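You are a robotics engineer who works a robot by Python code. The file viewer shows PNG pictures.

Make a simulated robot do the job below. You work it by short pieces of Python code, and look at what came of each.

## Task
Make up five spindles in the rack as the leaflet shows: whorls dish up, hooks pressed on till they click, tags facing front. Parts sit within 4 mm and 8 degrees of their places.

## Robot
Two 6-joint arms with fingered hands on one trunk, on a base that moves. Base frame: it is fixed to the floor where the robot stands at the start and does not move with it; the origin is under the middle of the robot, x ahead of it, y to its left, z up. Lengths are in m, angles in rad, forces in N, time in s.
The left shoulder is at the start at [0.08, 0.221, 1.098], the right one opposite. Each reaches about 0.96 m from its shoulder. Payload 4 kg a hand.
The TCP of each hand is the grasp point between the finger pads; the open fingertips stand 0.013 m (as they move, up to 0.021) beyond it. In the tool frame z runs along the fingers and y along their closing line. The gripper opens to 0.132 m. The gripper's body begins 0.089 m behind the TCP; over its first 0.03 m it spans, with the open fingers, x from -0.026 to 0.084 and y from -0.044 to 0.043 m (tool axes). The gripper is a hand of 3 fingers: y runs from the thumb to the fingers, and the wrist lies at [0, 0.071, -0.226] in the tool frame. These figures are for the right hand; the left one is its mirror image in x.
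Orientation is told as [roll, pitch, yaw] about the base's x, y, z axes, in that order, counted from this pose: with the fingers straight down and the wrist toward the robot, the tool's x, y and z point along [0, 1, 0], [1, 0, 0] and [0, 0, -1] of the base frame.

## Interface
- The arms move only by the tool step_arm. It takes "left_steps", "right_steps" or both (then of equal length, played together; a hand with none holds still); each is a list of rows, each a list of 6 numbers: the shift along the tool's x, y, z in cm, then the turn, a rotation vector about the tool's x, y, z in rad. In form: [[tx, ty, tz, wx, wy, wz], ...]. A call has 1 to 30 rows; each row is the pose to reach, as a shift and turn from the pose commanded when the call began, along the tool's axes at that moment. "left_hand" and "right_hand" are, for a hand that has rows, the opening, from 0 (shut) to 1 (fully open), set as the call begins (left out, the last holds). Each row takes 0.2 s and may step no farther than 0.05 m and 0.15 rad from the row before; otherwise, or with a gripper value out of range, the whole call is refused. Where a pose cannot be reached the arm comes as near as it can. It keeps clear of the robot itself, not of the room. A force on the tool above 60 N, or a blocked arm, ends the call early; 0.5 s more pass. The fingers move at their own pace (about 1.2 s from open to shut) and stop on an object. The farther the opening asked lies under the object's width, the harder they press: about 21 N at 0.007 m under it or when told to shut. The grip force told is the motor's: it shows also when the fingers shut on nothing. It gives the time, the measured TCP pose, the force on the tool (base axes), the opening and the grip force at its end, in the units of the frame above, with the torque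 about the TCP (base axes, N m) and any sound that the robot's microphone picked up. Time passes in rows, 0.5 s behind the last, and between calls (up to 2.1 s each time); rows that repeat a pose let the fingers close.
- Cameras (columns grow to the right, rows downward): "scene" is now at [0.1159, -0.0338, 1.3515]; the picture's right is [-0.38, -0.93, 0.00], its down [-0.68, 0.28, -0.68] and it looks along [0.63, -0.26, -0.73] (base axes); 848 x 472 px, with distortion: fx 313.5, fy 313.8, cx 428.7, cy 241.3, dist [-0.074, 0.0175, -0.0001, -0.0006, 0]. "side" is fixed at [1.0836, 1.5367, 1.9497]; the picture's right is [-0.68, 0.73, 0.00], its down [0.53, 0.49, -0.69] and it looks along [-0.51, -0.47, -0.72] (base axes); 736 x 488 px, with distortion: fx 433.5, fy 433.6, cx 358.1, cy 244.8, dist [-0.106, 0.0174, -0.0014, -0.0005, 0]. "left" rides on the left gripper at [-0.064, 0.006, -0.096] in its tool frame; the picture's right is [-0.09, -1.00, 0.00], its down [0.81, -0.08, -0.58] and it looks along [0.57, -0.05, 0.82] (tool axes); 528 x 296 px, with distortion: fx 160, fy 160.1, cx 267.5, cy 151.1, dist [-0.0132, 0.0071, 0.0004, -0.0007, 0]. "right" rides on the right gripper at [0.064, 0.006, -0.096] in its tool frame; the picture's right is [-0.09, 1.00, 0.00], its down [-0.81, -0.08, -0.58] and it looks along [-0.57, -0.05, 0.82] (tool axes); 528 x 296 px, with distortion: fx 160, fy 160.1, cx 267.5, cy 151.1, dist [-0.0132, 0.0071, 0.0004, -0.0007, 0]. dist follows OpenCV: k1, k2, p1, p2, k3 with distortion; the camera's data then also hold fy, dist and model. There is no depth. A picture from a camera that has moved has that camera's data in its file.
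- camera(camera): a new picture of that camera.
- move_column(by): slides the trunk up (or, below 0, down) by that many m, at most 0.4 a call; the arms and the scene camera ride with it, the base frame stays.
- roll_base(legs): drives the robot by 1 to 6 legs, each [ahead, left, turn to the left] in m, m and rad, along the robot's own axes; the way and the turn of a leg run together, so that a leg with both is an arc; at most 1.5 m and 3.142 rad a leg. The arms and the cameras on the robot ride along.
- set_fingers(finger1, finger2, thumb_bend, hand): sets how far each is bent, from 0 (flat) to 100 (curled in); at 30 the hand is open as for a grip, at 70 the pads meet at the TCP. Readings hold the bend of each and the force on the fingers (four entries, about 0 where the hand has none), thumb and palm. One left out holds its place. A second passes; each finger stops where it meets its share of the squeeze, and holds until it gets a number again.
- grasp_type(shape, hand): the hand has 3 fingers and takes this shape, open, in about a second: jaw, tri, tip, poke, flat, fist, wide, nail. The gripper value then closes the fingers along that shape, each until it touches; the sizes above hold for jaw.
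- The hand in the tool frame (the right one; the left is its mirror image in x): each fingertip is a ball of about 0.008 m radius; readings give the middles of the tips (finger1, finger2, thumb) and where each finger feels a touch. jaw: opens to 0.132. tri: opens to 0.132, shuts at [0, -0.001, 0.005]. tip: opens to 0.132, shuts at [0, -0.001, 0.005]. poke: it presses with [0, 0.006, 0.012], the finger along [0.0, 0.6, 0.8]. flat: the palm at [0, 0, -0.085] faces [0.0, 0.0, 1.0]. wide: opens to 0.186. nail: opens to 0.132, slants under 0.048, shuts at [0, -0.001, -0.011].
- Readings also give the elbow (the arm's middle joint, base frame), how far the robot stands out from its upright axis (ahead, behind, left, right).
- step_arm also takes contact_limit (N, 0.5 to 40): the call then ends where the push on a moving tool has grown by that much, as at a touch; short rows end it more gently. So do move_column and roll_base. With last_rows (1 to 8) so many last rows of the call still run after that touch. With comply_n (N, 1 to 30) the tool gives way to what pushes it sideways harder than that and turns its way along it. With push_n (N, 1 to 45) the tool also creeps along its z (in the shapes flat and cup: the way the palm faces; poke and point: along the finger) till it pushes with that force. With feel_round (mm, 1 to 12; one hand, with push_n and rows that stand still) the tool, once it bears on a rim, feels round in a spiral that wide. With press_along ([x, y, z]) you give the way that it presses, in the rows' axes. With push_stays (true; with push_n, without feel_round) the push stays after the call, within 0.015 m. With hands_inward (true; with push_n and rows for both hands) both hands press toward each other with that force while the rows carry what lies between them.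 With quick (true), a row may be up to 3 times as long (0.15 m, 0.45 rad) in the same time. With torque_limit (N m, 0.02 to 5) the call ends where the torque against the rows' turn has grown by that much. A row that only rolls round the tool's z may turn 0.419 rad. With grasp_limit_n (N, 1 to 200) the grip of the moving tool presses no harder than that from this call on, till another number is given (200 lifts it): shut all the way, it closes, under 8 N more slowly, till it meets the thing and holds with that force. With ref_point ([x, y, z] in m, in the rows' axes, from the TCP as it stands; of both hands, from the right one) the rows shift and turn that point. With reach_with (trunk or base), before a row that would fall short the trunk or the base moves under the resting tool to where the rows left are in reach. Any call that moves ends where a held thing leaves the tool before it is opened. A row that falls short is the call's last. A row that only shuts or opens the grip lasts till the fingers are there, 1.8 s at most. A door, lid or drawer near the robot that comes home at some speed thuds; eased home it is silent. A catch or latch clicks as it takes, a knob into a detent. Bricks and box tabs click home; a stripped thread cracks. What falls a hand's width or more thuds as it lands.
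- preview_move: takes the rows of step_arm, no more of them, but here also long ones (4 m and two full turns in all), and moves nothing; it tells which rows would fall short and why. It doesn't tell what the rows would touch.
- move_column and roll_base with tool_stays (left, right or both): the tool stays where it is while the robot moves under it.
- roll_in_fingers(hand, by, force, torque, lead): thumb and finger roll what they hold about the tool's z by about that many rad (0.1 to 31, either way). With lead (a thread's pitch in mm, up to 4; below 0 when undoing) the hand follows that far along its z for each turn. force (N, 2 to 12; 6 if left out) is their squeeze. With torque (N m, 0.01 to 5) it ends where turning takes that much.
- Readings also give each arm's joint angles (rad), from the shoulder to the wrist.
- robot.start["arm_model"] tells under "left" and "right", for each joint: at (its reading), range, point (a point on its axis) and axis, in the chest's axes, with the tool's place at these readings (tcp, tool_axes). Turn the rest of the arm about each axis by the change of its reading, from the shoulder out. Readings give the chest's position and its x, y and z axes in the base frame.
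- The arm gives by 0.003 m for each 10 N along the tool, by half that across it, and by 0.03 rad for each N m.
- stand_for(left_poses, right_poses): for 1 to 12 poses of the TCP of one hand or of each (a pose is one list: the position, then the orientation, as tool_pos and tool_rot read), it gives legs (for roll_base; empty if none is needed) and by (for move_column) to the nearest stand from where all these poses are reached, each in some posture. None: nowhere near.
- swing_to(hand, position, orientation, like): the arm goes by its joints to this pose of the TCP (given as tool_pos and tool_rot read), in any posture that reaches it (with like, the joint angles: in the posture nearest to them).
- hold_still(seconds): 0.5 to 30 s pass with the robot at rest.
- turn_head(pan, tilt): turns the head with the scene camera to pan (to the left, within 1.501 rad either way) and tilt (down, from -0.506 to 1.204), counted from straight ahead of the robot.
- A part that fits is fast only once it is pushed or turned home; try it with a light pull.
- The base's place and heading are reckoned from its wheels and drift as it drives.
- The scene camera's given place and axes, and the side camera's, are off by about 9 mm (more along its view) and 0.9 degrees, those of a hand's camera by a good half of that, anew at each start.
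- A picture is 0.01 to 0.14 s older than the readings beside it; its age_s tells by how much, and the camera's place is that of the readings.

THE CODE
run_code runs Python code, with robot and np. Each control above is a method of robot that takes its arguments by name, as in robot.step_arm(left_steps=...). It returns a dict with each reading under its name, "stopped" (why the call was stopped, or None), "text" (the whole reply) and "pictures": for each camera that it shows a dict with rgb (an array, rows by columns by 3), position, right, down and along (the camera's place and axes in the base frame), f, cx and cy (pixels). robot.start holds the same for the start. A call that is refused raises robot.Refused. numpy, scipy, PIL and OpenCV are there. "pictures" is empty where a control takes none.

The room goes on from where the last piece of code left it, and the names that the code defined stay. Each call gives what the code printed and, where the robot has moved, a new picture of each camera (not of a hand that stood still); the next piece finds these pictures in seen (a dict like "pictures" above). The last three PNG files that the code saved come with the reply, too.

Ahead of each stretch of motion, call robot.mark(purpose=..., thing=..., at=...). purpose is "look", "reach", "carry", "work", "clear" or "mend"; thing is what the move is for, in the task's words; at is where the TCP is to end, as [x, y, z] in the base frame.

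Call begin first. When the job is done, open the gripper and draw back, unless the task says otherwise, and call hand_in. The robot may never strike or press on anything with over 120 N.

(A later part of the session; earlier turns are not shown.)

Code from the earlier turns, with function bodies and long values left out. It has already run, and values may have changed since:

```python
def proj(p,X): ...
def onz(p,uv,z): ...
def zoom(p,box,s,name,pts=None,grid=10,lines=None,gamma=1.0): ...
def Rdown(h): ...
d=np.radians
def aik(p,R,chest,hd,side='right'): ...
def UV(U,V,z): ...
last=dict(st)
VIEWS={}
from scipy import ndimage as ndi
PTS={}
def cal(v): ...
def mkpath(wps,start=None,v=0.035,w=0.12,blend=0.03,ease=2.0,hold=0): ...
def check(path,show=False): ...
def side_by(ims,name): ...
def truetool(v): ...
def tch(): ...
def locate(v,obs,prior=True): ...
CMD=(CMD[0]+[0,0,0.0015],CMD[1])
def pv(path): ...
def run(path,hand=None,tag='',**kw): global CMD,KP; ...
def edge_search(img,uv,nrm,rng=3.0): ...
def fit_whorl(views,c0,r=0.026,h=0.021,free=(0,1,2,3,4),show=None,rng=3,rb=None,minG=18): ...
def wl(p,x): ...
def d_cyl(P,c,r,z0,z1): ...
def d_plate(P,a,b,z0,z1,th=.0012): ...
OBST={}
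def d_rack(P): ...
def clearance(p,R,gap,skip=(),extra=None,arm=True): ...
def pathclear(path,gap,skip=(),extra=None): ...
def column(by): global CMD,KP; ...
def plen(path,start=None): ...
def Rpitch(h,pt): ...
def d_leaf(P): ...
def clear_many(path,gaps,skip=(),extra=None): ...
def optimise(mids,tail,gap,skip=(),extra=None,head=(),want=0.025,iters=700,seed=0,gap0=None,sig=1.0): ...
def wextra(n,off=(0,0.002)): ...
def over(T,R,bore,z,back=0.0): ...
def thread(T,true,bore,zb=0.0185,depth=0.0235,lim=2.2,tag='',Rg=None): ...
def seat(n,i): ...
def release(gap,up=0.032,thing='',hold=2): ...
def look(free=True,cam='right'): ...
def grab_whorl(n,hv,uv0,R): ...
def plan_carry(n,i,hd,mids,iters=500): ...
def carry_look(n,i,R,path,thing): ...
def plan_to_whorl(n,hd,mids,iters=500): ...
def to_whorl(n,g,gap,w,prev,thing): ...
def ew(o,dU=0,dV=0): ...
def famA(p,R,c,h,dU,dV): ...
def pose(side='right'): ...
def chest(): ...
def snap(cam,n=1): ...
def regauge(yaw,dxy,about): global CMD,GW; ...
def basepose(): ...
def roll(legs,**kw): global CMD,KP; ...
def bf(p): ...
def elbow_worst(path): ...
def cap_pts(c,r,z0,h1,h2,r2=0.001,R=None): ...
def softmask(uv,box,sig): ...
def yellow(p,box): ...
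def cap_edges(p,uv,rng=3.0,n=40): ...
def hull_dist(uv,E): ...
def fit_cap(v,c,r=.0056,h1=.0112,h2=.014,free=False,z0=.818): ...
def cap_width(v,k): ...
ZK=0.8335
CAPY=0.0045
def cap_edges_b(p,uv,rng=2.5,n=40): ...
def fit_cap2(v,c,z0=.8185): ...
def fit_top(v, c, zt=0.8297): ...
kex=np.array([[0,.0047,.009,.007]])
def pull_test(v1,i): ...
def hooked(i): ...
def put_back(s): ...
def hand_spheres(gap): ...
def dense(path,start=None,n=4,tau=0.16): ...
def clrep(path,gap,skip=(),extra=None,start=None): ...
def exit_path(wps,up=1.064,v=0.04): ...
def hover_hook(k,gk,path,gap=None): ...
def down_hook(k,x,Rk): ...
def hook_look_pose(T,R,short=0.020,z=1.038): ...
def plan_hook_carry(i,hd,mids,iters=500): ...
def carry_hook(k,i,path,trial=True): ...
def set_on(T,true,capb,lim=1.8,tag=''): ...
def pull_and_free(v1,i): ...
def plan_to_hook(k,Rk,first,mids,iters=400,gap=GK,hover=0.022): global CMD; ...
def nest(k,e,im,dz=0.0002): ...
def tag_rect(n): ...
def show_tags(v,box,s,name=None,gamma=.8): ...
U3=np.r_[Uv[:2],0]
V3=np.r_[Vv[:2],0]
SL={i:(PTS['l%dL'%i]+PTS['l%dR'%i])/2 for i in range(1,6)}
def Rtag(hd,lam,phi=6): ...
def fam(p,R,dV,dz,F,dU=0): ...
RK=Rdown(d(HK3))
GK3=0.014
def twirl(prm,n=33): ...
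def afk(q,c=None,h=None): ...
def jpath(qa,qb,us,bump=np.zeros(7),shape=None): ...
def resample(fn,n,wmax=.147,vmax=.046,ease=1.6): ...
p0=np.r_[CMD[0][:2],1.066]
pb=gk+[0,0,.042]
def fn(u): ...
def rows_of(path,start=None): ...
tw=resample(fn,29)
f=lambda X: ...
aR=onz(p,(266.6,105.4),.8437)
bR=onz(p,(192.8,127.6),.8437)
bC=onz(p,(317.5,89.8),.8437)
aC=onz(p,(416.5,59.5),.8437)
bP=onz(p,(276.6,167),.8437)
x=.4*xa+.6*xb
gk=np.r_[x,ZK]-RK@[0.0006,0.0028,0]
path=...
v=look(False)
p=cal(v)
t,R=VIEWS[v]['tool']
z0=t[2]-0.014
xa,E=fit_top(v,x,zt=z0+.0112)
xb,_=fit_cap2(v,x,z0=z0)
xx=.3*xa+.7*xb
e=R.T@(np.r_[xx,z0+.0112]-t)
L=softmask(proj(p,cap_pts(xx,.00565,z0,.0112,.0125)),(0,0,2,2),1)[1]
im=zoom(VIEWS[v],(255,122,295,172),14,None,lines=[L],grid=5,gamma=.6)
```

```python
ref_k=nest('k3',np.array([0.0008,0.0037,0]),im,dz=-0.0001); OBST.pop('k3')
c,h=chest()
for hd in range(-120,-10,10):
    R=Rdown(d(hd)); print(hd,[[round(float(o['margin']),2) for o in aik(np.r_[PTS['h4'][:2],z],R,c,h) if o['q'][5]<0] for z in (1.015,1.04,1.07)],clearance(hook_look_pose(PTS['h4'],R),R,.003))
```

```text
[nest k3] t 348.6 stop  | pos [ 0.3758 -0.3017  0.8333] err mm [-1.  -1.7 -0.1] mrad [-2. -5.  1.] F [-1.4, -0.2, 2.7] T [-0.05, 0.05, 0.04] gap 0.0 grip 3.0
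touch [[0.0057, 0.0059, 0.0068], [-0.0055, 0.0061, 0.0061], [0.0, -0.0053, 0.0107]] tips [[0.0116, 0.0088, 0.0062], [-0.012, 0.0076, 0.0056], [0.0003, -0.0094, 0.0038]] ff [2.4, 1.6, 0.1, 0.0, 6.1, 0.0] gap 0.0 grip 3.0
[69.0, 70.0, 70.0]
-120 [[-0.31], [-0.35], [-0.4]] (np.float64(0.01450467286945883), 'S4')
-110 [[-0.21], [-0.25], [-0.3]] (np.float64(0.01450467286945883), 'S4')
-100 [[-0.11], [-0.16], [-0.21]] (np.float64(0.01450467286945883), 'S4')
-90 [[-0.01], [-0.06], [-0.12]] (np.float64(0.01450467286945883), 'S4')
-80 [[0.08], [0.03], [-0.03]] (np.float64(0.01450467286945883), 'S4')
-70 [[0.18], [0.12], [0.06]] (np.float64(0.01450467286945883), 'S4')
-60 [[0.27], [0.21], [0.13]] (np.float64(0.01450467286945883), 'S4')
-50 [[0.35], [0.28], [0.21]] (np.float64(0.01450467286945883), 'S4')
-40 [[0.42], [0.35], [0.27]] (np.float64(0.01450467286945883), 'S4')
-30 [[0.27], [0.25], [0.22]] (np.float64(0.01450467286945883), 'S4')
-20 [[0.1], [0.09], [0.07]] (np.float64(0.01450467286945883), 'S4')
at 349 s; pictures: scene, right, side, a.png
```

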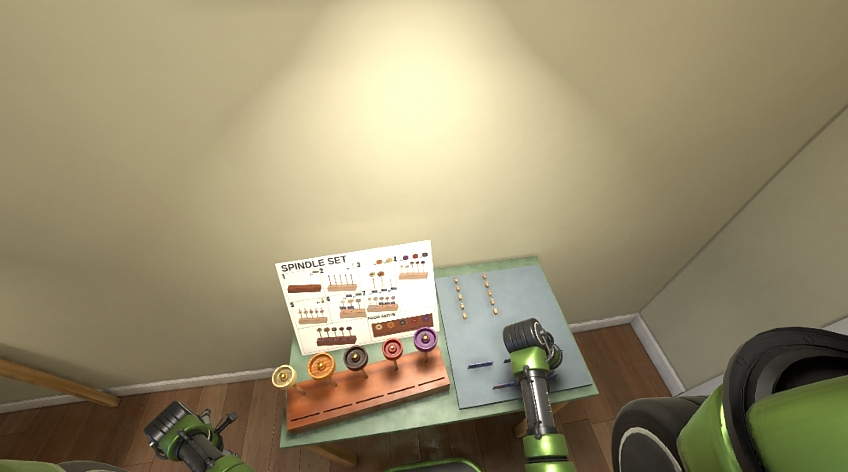

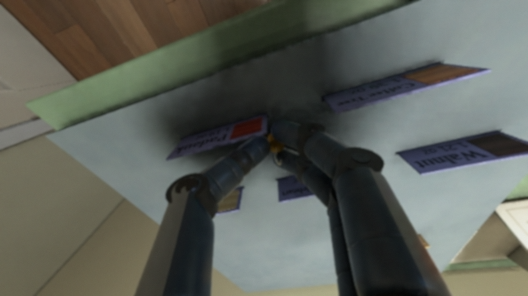

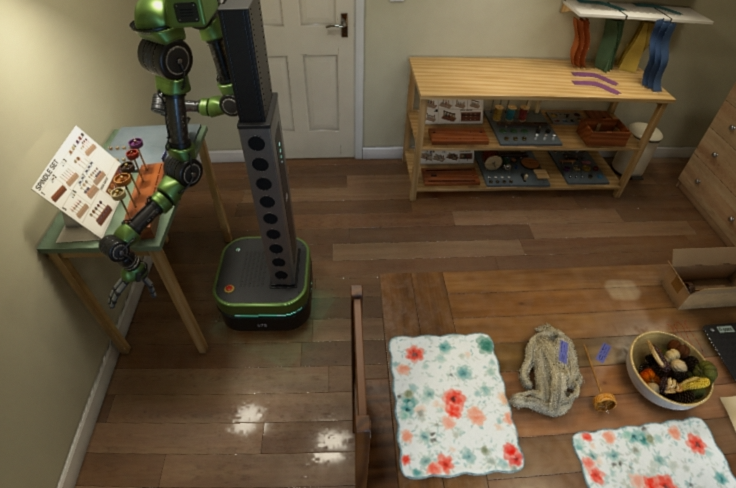

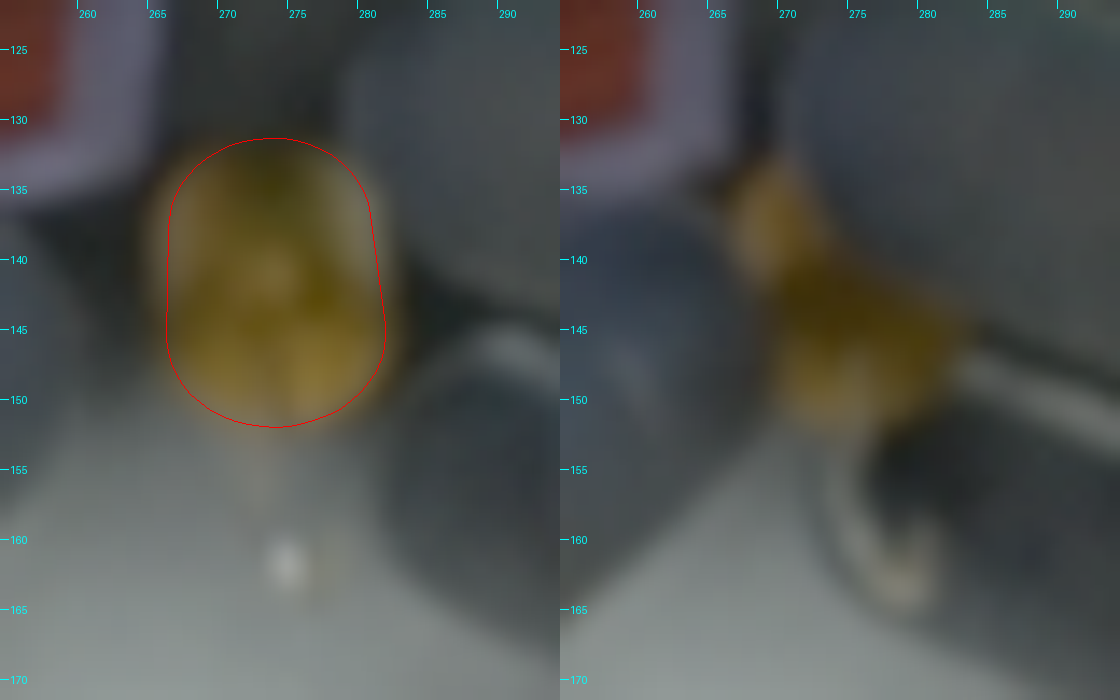

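```python
Rh,path=plan_hook_carry(4,-50,[(UV(.475,.17,.97),Rdown(d(-108))),(UV(.47,.33,1.05),Rdown(d(-66)))],iters=700); check(path,True); print(pv(path))
```

```text
cost 0.929 len 0.715
[0.479 0.054 0.878] [ 0.  0. 34.]
[0.48  0.209 0.96 ] [-0.4  0.1 72.2]
[0.478 0.342 1.029] [ -0.7   0.9 114. ]
[0.516 0.427 1.038] [  0.   0. 130.]
4tR 4tR 4tR 8tR 26tR 37tC 51tC 66tC 72wP 59wP 52wP 43wP 33wP 24wP 18wP 14K5 14K5 14wR 13wR 14S4 14S4 | margin 0.16 elbow -0.089 rows 21
[0.479 0.054 0.836] [ 0.13 -0.24  0.    1.87 -0.7  -1.66 -1.55] E [0.15 0.17 1.08] W [0.49 0.12 1.06]
[0.479 0.054 0.844] [ 0.13 -0.24  0.    1.89 -0.7  -1.67 -1.56] E [0.15 0.17 1.08] W [0.49 0.12 1.07]
[0.479 0.055 0.866] [ 0.13 -0.24  0.    1.95 -0.71 -1.72 -1.61] E [0.15 0.17 1.08] W [0.49 0.12 1.09]
[0.479 0.072 0.888] [ 0.07 -0.26  0.    2.03 -0.71 -1.76 -1.66] E [0.14 0.16 1.08] W [0.49 0.14 1.11]
[0.479 0.099 0.902] [-0.03 -0.28  0.    2.09 -0.72 -1.78 -1.69] E [0.14 0.16 1.08] W [0.48 0.17 1.13]
[0.479 0.127 0.916] [-0.13 -0.29  0.    2.14 -0.72 -1.79 -1.73] E [0.13 0.15 1.08] W [0.47 0.2  1.14]
[0.479 0.154 0.931] [-0.23 -0.29  0.    2.18 -0.72 -1.81 -1.77] E [0.13 0.14 1.08] W [0.46 0.22 1.16]
[0.48  0.181 0.945] [-0.33 -0.28  0.    2.22 -0.73 -1.83 -1.82] E [0.14 0.14 1.08] W [0.45 0.25 1.17]
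[0.48  0.207 0.959] [-0.42 -0.27  0.    2.25 -0.73 -1.85 -1.87] E [0.15 0.13 1.08] W [0.45 0.27 1.18]
[0.48  0.23  0.971] [-0.49 -0.25  0.    2.27 -0.73 -1.85 -1.92] E [0.15 0.13 1.08] W [0.44 0.29 1.2 ]
[0.479 0.252 0.982] [-0.56 -0.24  0.    2.29 -0.73 -1.84 -1.98] E [0.16 0.13 1.08] W [0.43 0.3  1.21]
[0.479 0.273 0.993] [-0.62 -0.21  0.    2.3  -0.72 -1.84 -2.05] E [0.17 0.13 1.08] W [0.42 0.32 1.22]
[0.479 0.295 1.004] [-0.68 -0.19  0.    2.32 -0.71 -1.83 -2.12] E [0.18 0.14 1.08] W [0.42 0.34 1.23]
[0.478 0.316 1.015] [-0.73 -0.16  0.    2.32 -0.69 -1.82 -2.19] E [0.19 0.14 1.08] W [0.41 0.35 1.24]
[0.481 0.34  1.025] [-0.77 -0.11  0.    2.31 -0.67 -1.81 -2.26] E [0.2  0.16 1.08] W [0.41 0.37 1.25]
[0.491 0.369 1.031] [-0.8  -0.05  0.    2.27 -0.63 -1.79 -2.33] E [0.22 0.17 1.08] W [0.42 0.39 1.26]
[0.504 0.401 1.035] [-0.82  0.03  0.    2.2  -0.59 -1.76 -2.39] E [0.24 0.19 1.08] W [0.43 0.41 1.26]
[0.513 0.421 1.037] [-0.84  0.07  0.    2.15 -0.56 -1.74 -2.43] E [0.25 0.21 1.08] W [0.44 0.43 1.26]
[0.516 0.427 1.038] [-0.84  0.09  0.    2.14 -0.55 -1.74 -2.44] E [0.25 0.21 1.09] W [0.45 0.43 1.26]
[0.516 0.427 1.038] [-0.84  0.09  0.    2.14 -0.55 -1.74 -2.44] E [0.25 0.21 1.09] W [0.45 0.43 1.26]
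[0.516 0.427 1.038] [-0.84  0.09  0.    2.14 -0.55 -1.74 -2.44] E [0.25 0.21 1.09] W [0.45 0.43 1.26]
rows 21 margin 0.16 max joint step 0.1
every row is in reach
at 349 s; pictures: scene, side
```

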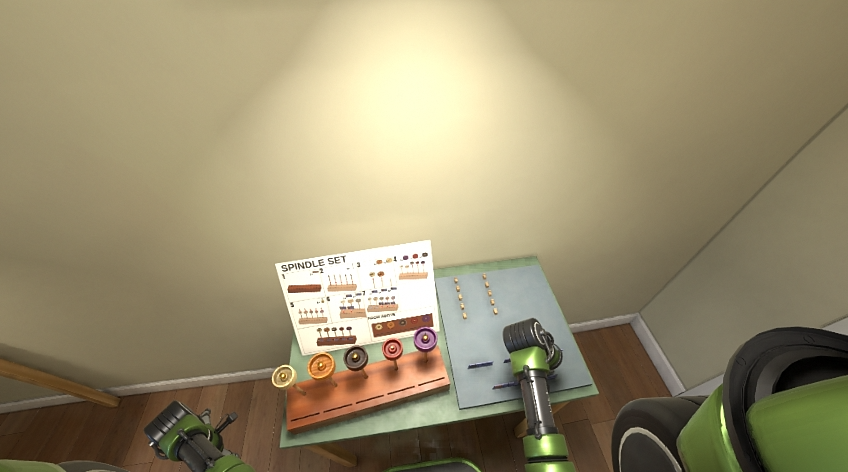

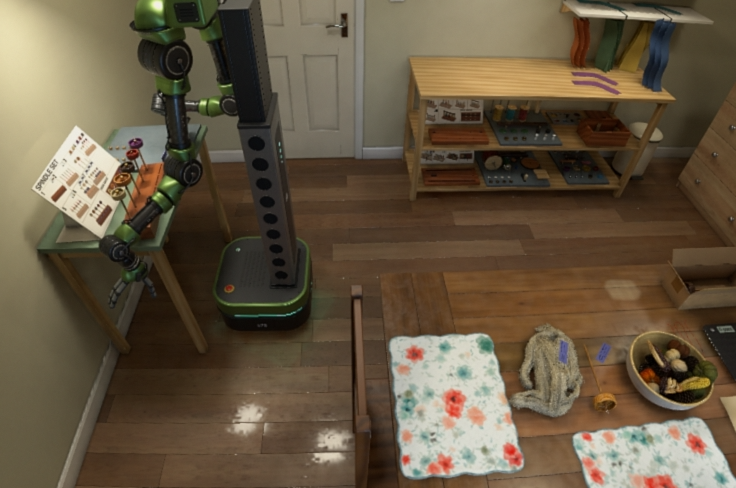

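```python
A=hook_look_pose(PTS['h4'],Rh)
w=[(CMD[0]+[0,0,.048]+.002*U3,CMD[1]),(UV(.478,.205,.968),Rdown(d(-106))),(UV(.466,.35,1.042),Rdown(d(-62))),(A,Rh)]
p1=(CMD[0]+[0,0,.004],CMD[1]); path=mkpath(w,start=p1,v=0.038,w=0.12,blend=0.05,ease=2.5,hold=2); cl=clrep(path,.003,extra=kex,start=p1)
assert check(path)>0.08
v=carry_hook('k3',4,path)
```

```text
4tR 4tR 9tR 27tR 39tC 53tC 67tC 81tC 70wP 62wP 56wP 46wP 39wP 35wP 32K5 27K5 18wR 15S4 15S4 15S4 15S4 | margin 0.15 elbow -0.090 rows 21
[lift] t 349.4 stop  | pos [ 0.3772 -0.3013  0.8356] err mm [ 0.4 -1.3 -1.8] mrad [ 1. -3.  2.] F [0.3, -0.5, -0.6] T [0.01, 0.0, 0.01] gap 0.0 grip 3.4
touch [[0.0055, 0.0057, 0.0064], [-0.005, 0.0057, 0.0054], [0.0003, -0.0018, 0.0066]] tips [[0.0116, 0.0088, 0.0062], [-0.012, 0.0076, 0.0056], [0.0003, -0.0094, 0.0038]] ff [2.2, 1.7, 0.0, 0.0, 3.2, 0.0] gap 0.0 grip 3.4
[carry k3] t 354.1 stop  | pos [ 0.6669 -0.0615  1.0397] err mm [0.1 1.2 1.7] mrad [ 4.  1. -1.] F [0.7, -0.3, 0.4] T [-0.02, 0.0, 0.01] gap 0.0 grip 2.6
touch [[0.0063, 0.006, 0.0073], [-0.0063, 0.0065, 0.0072], [0.0003, -0.0019, 0.0063]] tips [[0.0116, 0.0088, 0.0062], [-0.012, 0.0076, 0.0056], [0.0003, -0.0094, 0.0038]] ff [2.1, 1.7, 0.0, 0.0, 3.0, 0.0] gap 0.0 grip 2.6
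R91 [251.3077 128.3976] {'h3': [274.2, 129.7], 'h4': [259.1, 86.7], 'h5': [237.8, 26.1], 'l3L': [308.1, 137.0], 'l3R': [300.2, 101.9], 'l4L': [299.1, 96.6], 'l4R': [288.2, 47.9], 'l5L': [286.7, 40.7]}
at 354 s; pictures: scene, right, side, a.png, b.png
```

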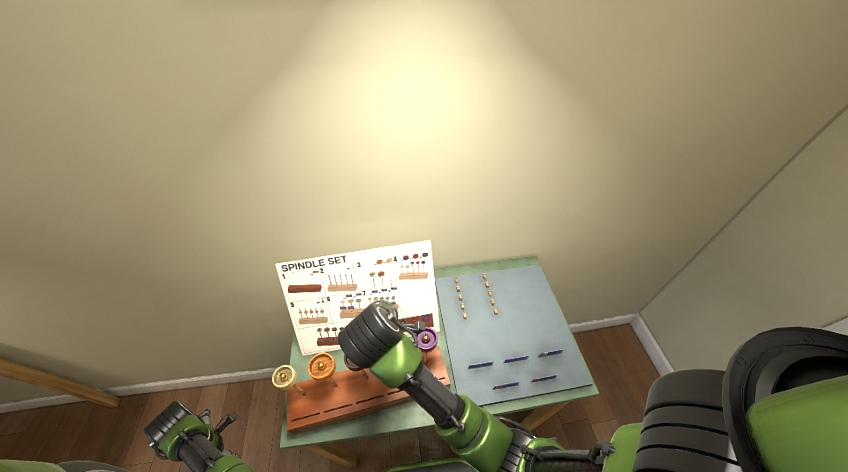

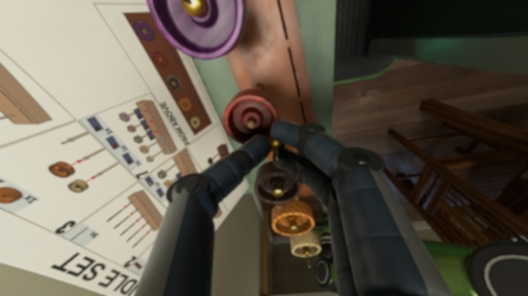

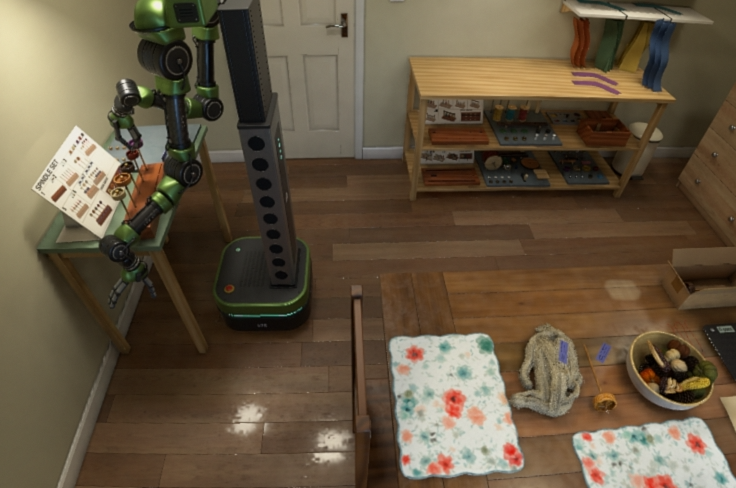

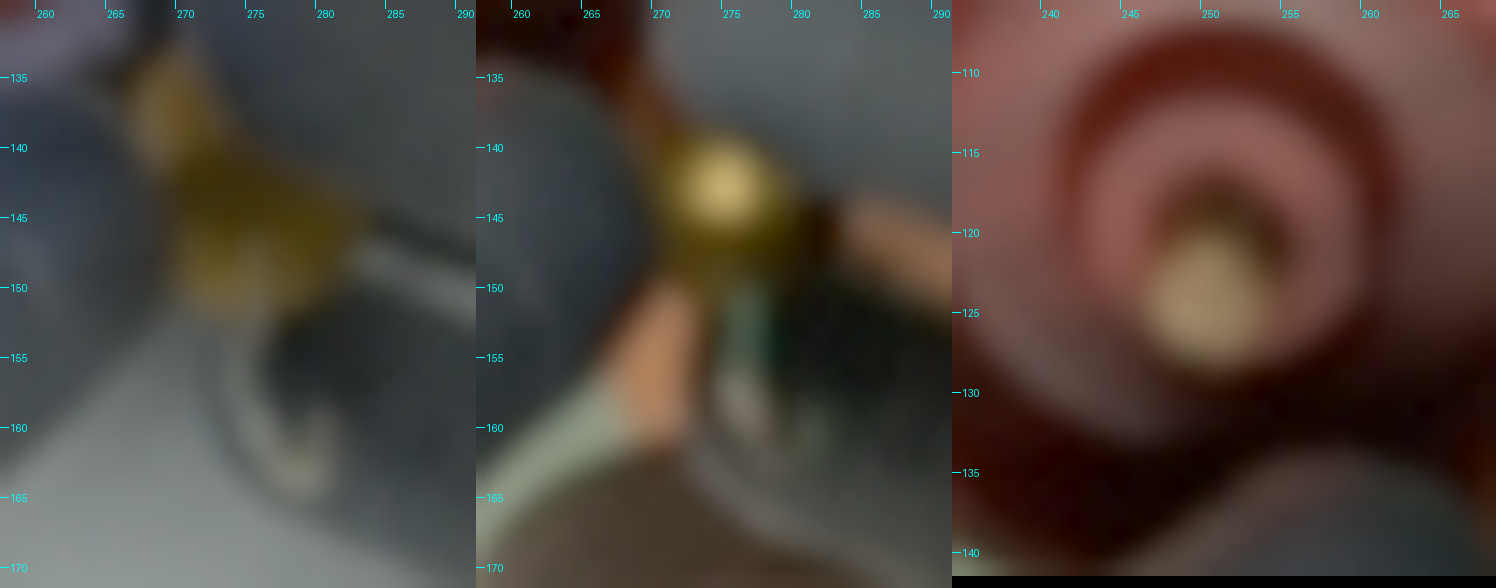

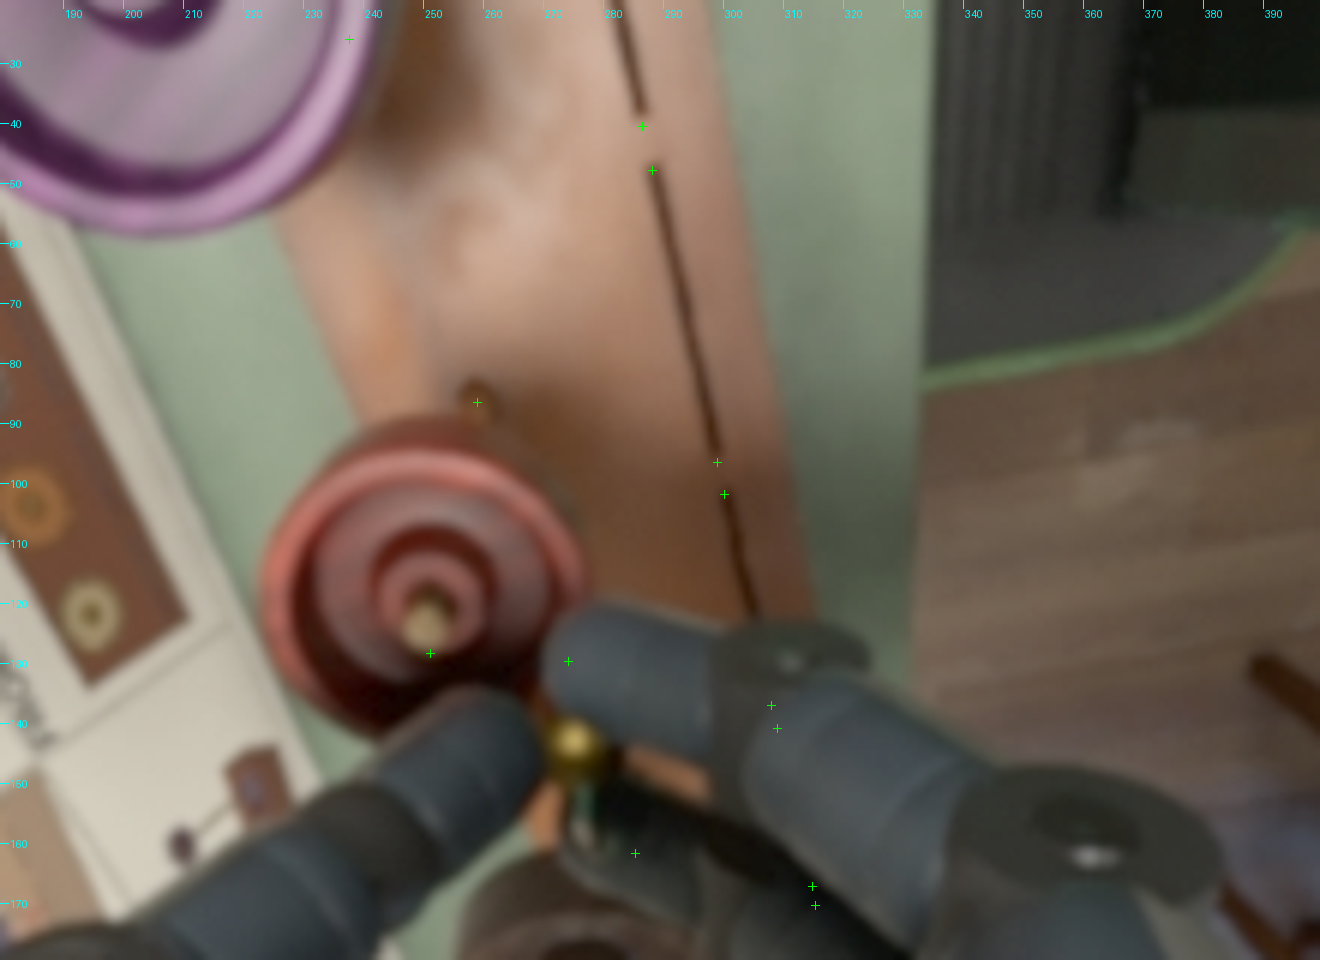

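```python
locate(v,{'h4':((259.2,86.3),0.8),'l3R':((300.2,101.2),0.7),'l4L':((299.1,95.9),0.7),'l4R':((288.3,46.8),0.7),'l5L':((286.7,39.5),0.7)})
t,R=truetool(v); T=onz(cal(v),(250.4,124.7),1.009); print(T,onz(cal(v),(251.2,119.8),1.001),'tip in tool',R.T@(T-t))
r=set_on(T,(t,R),np.array([0.0004,0.0047,0.0152]),tag='k3')
v1=look(False)
side_by([zoom(VIEWS[v],(255,125,295,175),14,None,grid=5,gamma=.6),zoom(VIEWS[v1],(255,125,295,175),14,None,grid=5,gamma=.6)],'a.png')
ok='snap' in r['text'] and pull_and_free(v1,4)
```

```text
res [[-0.1, -0.3], [0.1, 0.1], [0.1, -0.0], [-0.0, 0.2], [0.0, 0.2]] true-cmd mm [ 0.8  0.6 -0. ] mrad [ 0.2 -0.2 -0.1]
[ 0.6726 -0.0782  1.009 ] [ 0.6719 -0.0786  1.001 ] tip in tool [ 0.0068 -0.0156  0.0295]
[k3 over] t 355.4 stop  | pos [ 0.6747 -0.0836  1.027 ] err mm [-0.4 -1.5 -0.2] mrad [-1.  1.  0.] F [0.5, 0.3, 0.0] T [0.01, -0.01, -0.02] gap 0.0 grip 2.7
[k3 on] t 357.5 stop stopped in row 8 (right hand): the force on the tool changed | pos [ 0.6758 -0.0824  1.0157] err mm [ 0.7 -0.1  4.5] mrad [-1.  1.  0.] F [0.0, -0.4, -0.9] T [0.02, -0.02, 0.0] gap 0.0 grip 2.5
    ['heard: snap']
  went 8.5 mm past the tip
touch [[0.0059, 0.0061, 0.0068], [-0.005, 0.006, 0.0069], [-0.0001, -0.0037, 0.0052]] tips [[0.0112, 0.0089, 0.0051], [-0.012, 0.0076, 0.0056], [0.0005, -0.0084, 0.004]] ff [2.3, 2.1, 0.0, 0.0, 3.5, 0.0] gap 0.0 grip 2.5
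[pull] t 358.2 stop  | pos [ 0.6747 -0.0817  1.0205] err mm [-0.4  0.6  0.8] mrad [-2. -0.  0.] F [0.0, 0.2, 0.0] T [0.0, 0.02, 0.0] gap 0.0 grip 2.9
touch [[0.006, 0.0056, 0.007], [-0.0061, 0.0061, 0.0065], [-0.0007, -0.0027, 0.007]] tips [[0.0112, 0.0089, 0.0051], [-0.012, 0.0076, 0.0056], [0.0005, -0.0084, 0.004]] ff [2.2, 2.0, 0.0, 0.0, 3.6, 0.1] gap 0.0 grip 2.9
whorl shift px [ 0.0583 -0.0262] (about -3.3 in v if it stayed behind)
[back] t 358.9 stop  | pos [ 0.6737 -0.0817  1.0181] err mm [-1.5  0.4  1.8] mrad [-2. -0.  0.] F [1.2, 0.6, 0.6] T [-0.03, -0.02, -0.01] gap 0.0 grip 2.8
[let go] t 360.7 stop  | pos [ 0.6756 -0.0835  1.0273] err mm [ 0.6 -1.4 -1.6] mrad [-2. -0.  0.] F [-0.1, -0.2, -0.2] T [0.01, 0.02, -0.02] gap 0.0095 grip 0.1
touch None tips [[0.0119, 0.0125, 0.005], [-0.011, 0.0135, 0.0055], [-0.0006, -0.0149, 0.0039]] ff [0.0, 0.0, 0.1, 0.0, 0.0, 0.0] gap 0.0095 grip 0.1
at 361 s; pictures: scene, right, side, a.png, b.png
```

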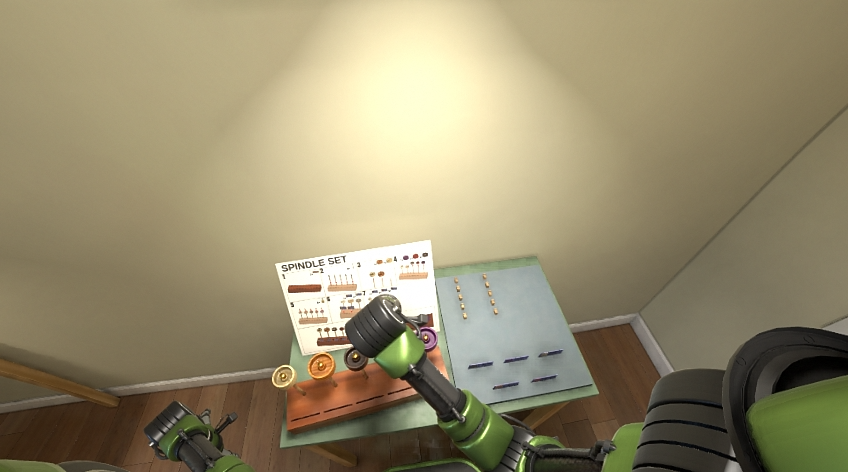

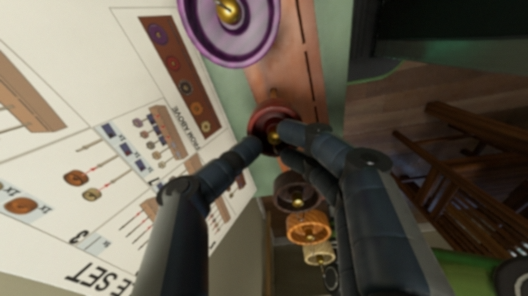

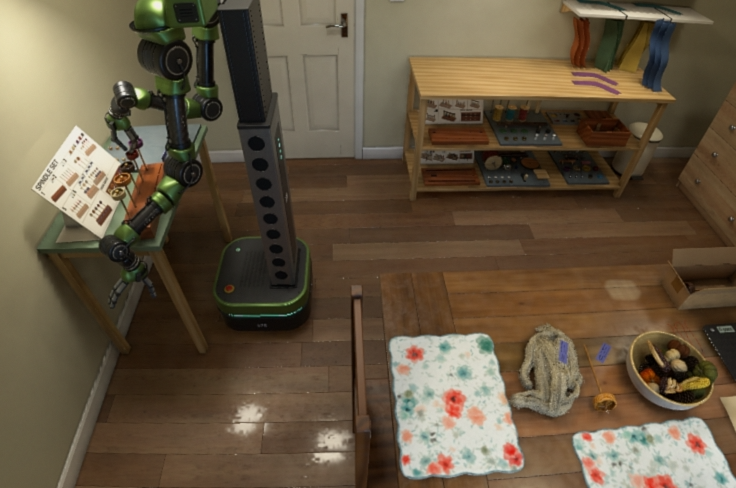

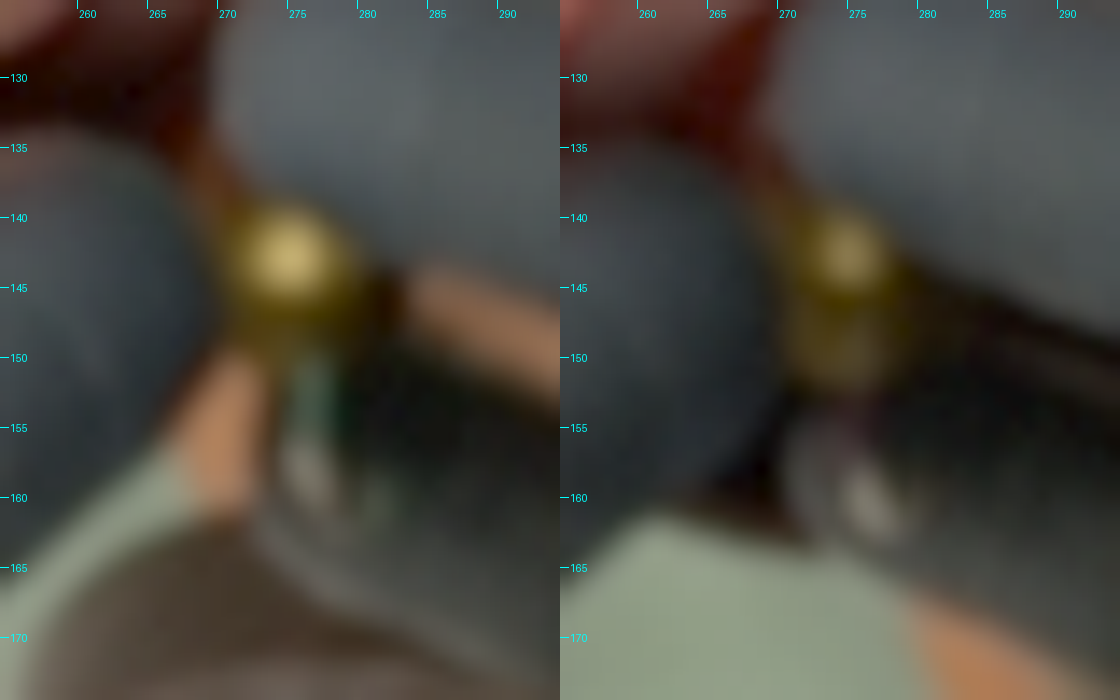

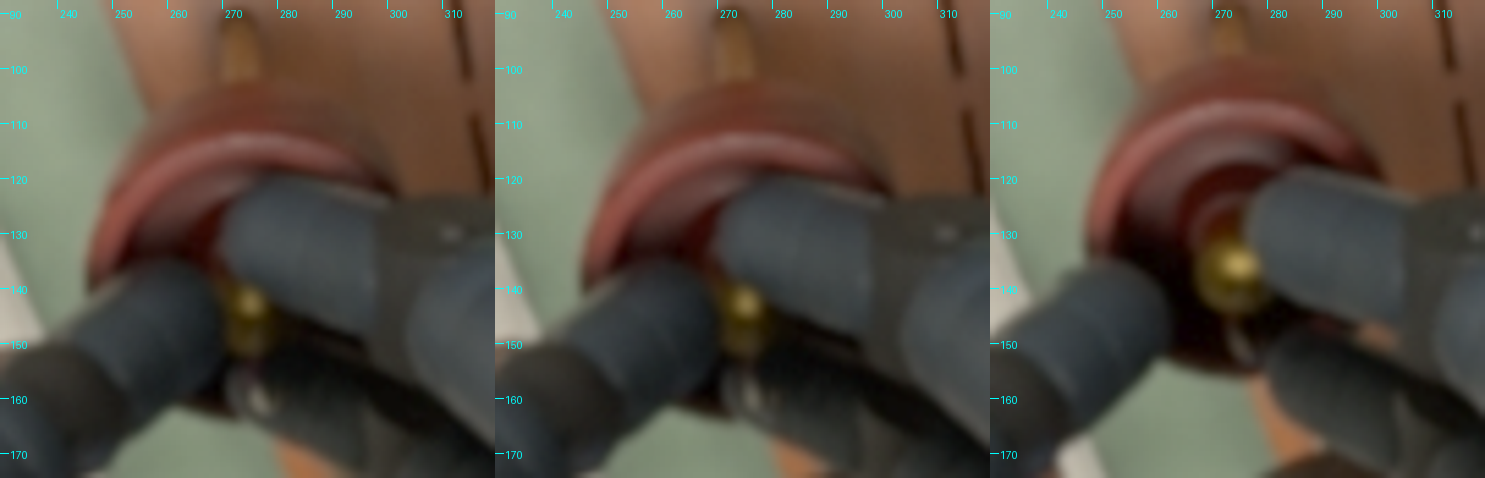

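```python
zoom(VIEWS['R89'],(150,50,528,230),4.2,'a.png',grid=10,gamma=.6)
ims=[show_tags('R56',(180,0,260,125),9,None,gamma=.7),show_tags('R55',(190,0,260,125),9,None,gamma=.7)]
side_by(ims,'b.png')
def line_profile(v,A,B,n,ts=np.arange(-.008,.00801,.0001),fr=np.linspace(.15,.85,25),ch=0):
    p=cal(v); G=p['rgb'][...,ch].astype(float); out=[]
    for f in fr:
        uv=proj(p,A+(B-A)*f+ts[:,None]*n)
        if (uv[:,0]>1).all() and (uv[:,0]<526).all() and (uv[:,1]>1).all() and (uv[:,1]<294).all(): out.append(ndi.map_coordinates(G,[uv[:,1],uv[:,0]],order=3))
    return ts,np.median(out,0)
rowd=(PTS['h1']-PTS['h5']); rowd[2]=0; rowd/=np.linalg.norm(rowd); rown=np.cross(rowd,[0,0,1]); print(rowd,rown,np.degrees(np.arctan2(rown[1],rown[0])))
for v,i in [('R91',4),('R56',5),('R55',5),('R57',5),('R35',2),('R45',4),('R50',5)]:
    ts,g=line_profile(v,PTS['l%dL'%i],PTS['l%dR'%i],rown); bg=np.interp(ts,[ts[5],ts[-6]],[g[:10].mean(),g[-10:].mean()]); a=1-g/bg
    print(v,i,'depth %.2f'%a.max(),'equiv width mm %.2f'%(a.sum()*.1),'centre %.2f'%(1000*(np.clip(a-.3*a.max(),0,None)*ts).sum()/np.clip(a-.3*a.max(),0,None).sum()),'fwhm %.1f'%((a>a.max()/2).sum()*.1))
print([round(np.linalg.norm(PTS['l%dL'%i]-PTS['l%dR'%i]),4) for i in range(1,6)],[round((PTS['h%d'%i]-SL[i])@rown,4) for i in range(1,6)],[round((PTS['h%d'%i]-SL[i])@rowd,4) for i in range(1,6)])
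```

```text
[0.5957 0.8032 0.    ] [ 0.8032 -0.5957  0.    ] -36.561643848903735
R91 4 depth 0.51 equiv width mm 2.41 centre -0.05 fwhm 4.4
R56 5 depth 0.67 equiv width mm 2.11 centre -0.02 fwhm 3.0
R55 5 depth 0.60 equiv width mm 2.07 centre 0.70 fwhm 3.2
R57 5 depth 0.45 equiv width mm 2.18 centre -0.54 fwhm 4.6
R35 2 depth 0.45 equiv width mm 2.09 centre 0.16 fwhm 4.3
R45 4 depth 0.47 equiv width mm 2.06 centre -0.28 fwhm 4.1
R50 5 depth 0.44 equiv width mm 1.92 centre 0.30 fwhm 4.1
[np.float64(0.0725), np.float64(0.0723), np.float64(0.0727), np.float64(0.0725), np.float64(0.0736)] [np.float64(0.0581), np.float64(0.0583), np.float64(0.0579), np.float64(0.058), np.float64(0.058)] [np.float64(-0.0003), np.float64(-0.0001), np.float64(0.0001), np.float64(0.0001), np.float64(0.0002)]
at 361 s; pictures: a.png, b.png
```

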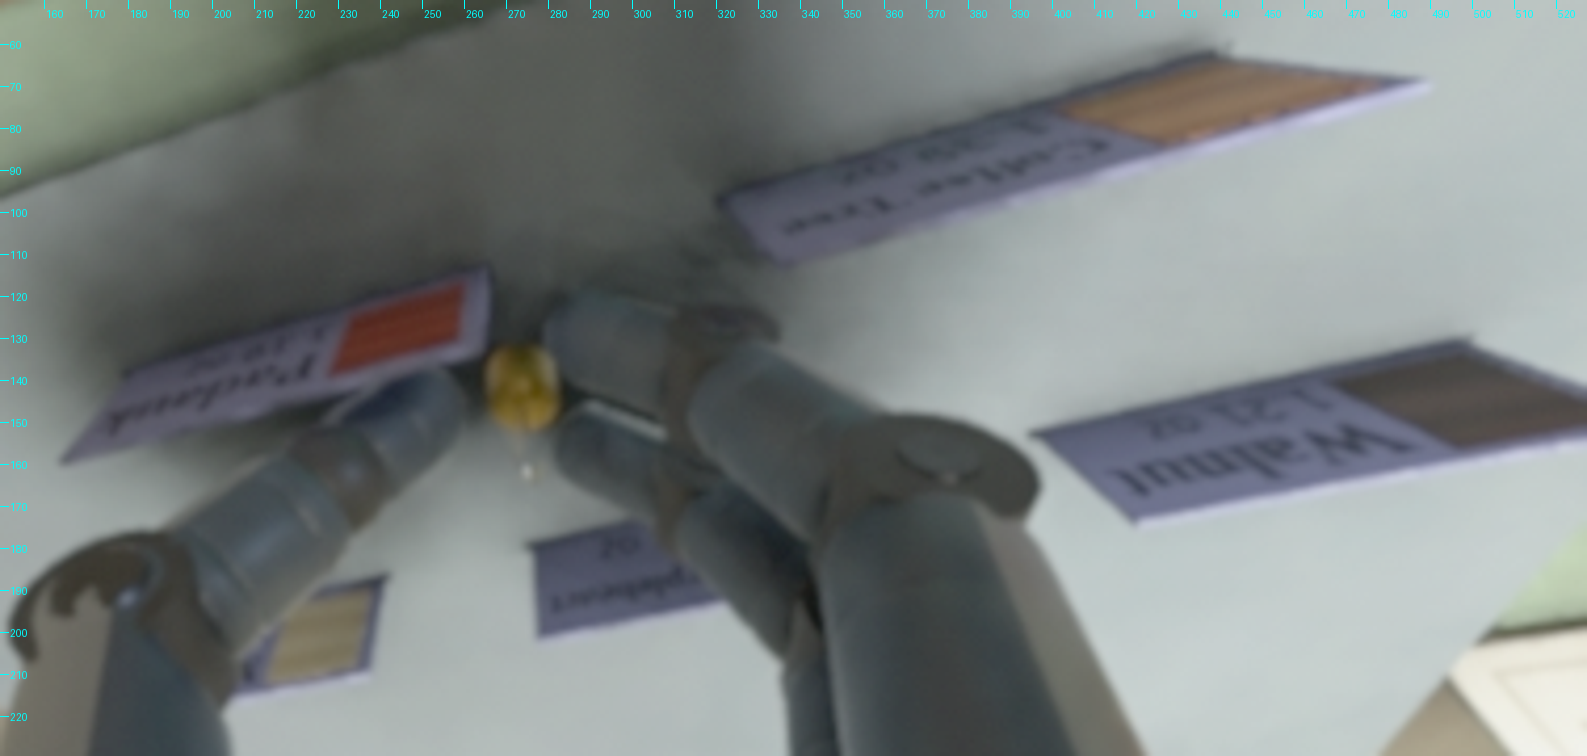

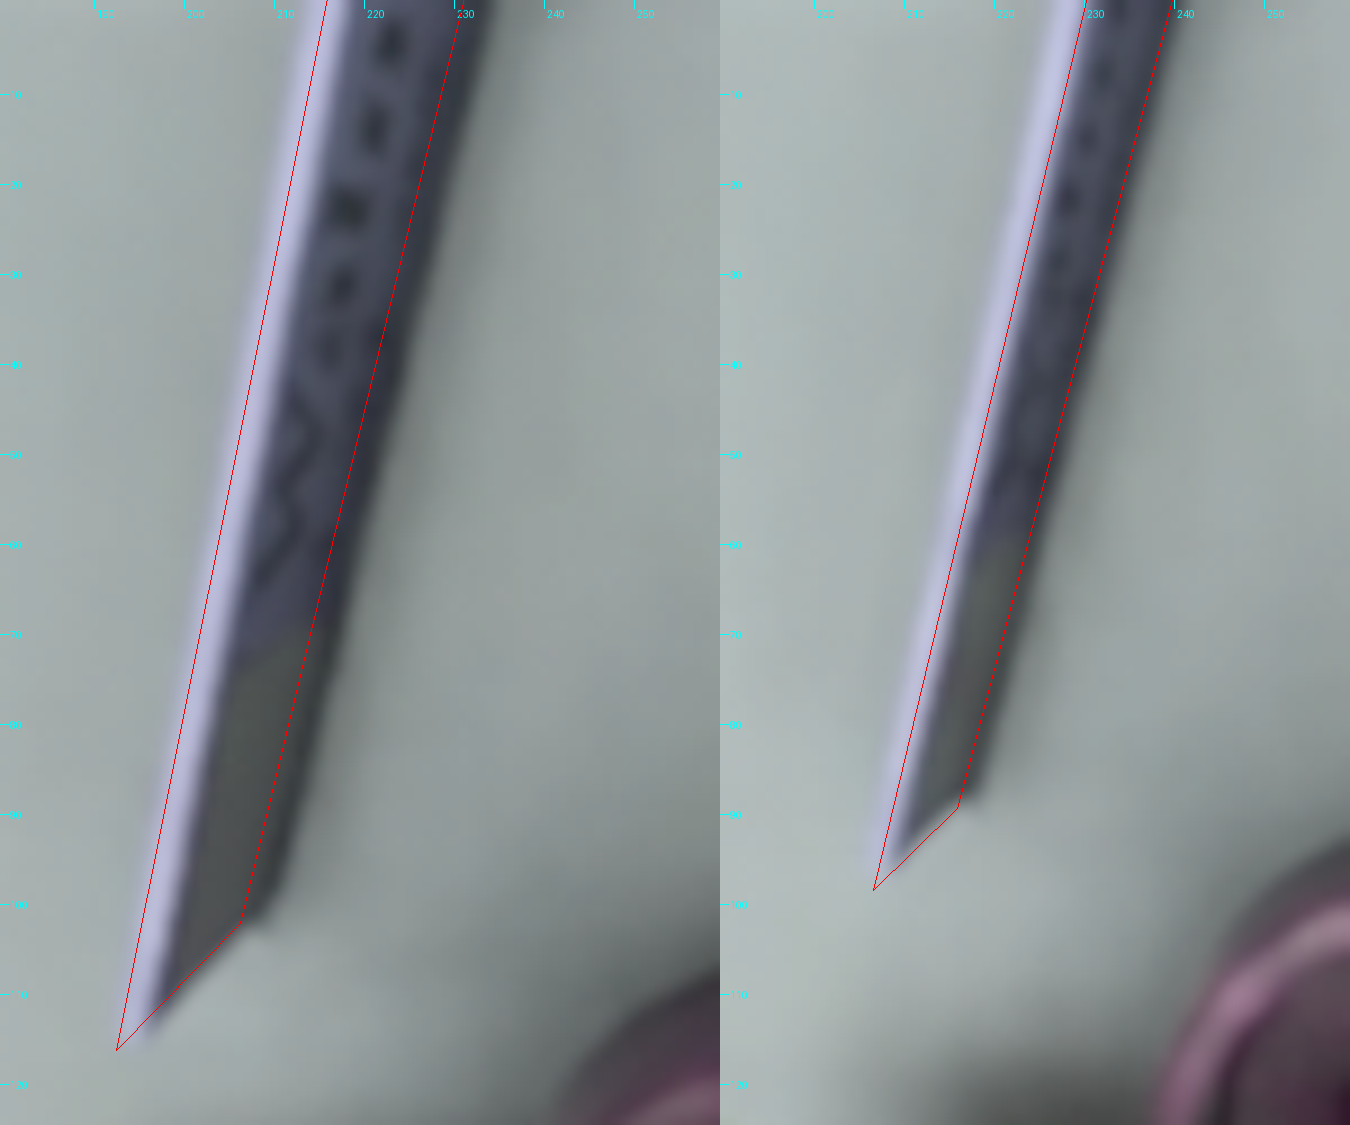

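```python
sd=snap('side',6); p=cal('D0'); p['rgb']=sd['rgb']
zoom(p,(150,170,400,400),5,'a.png',grid=10,gamma=.7)
for nm,uv,z in [('foot FL',(202,351),0),('foot FR',(229,238),0),('foot BL',(123,351),0)]:
    X=onz(p,uv,z); print(nm,np.round([X@U3,X@V3],3))
b,B=basepose(); print(b@U3,b@V3)
L=[proj(p,np.array([b+B@[x,y,z] for x,y in [(.25,.25),(.25,-.25),(-.29,-.25),(-.29,.25),(.25,.25)]])) for z in (0.02,0.2)]
zoom(p,(150,170,400,400),5,'a.png',grid=10,gamma=.7,lines=L)
side_by([zoom(VIEWS['S32'],(440,335,520,430),8,None,grid=0),zoom(VIEWS['R70'],(90,70,210,190),6.3,None,grid=0,gamma=.7)],'b.png')
```

```text
foot FL [0.435 0.727]
foot FR [ 0.441 -0.091]
foot BL [0.859 0.73 ]
0.12437888999999998 0.37681359
at 361 s; pictures: a.png, b.png
```

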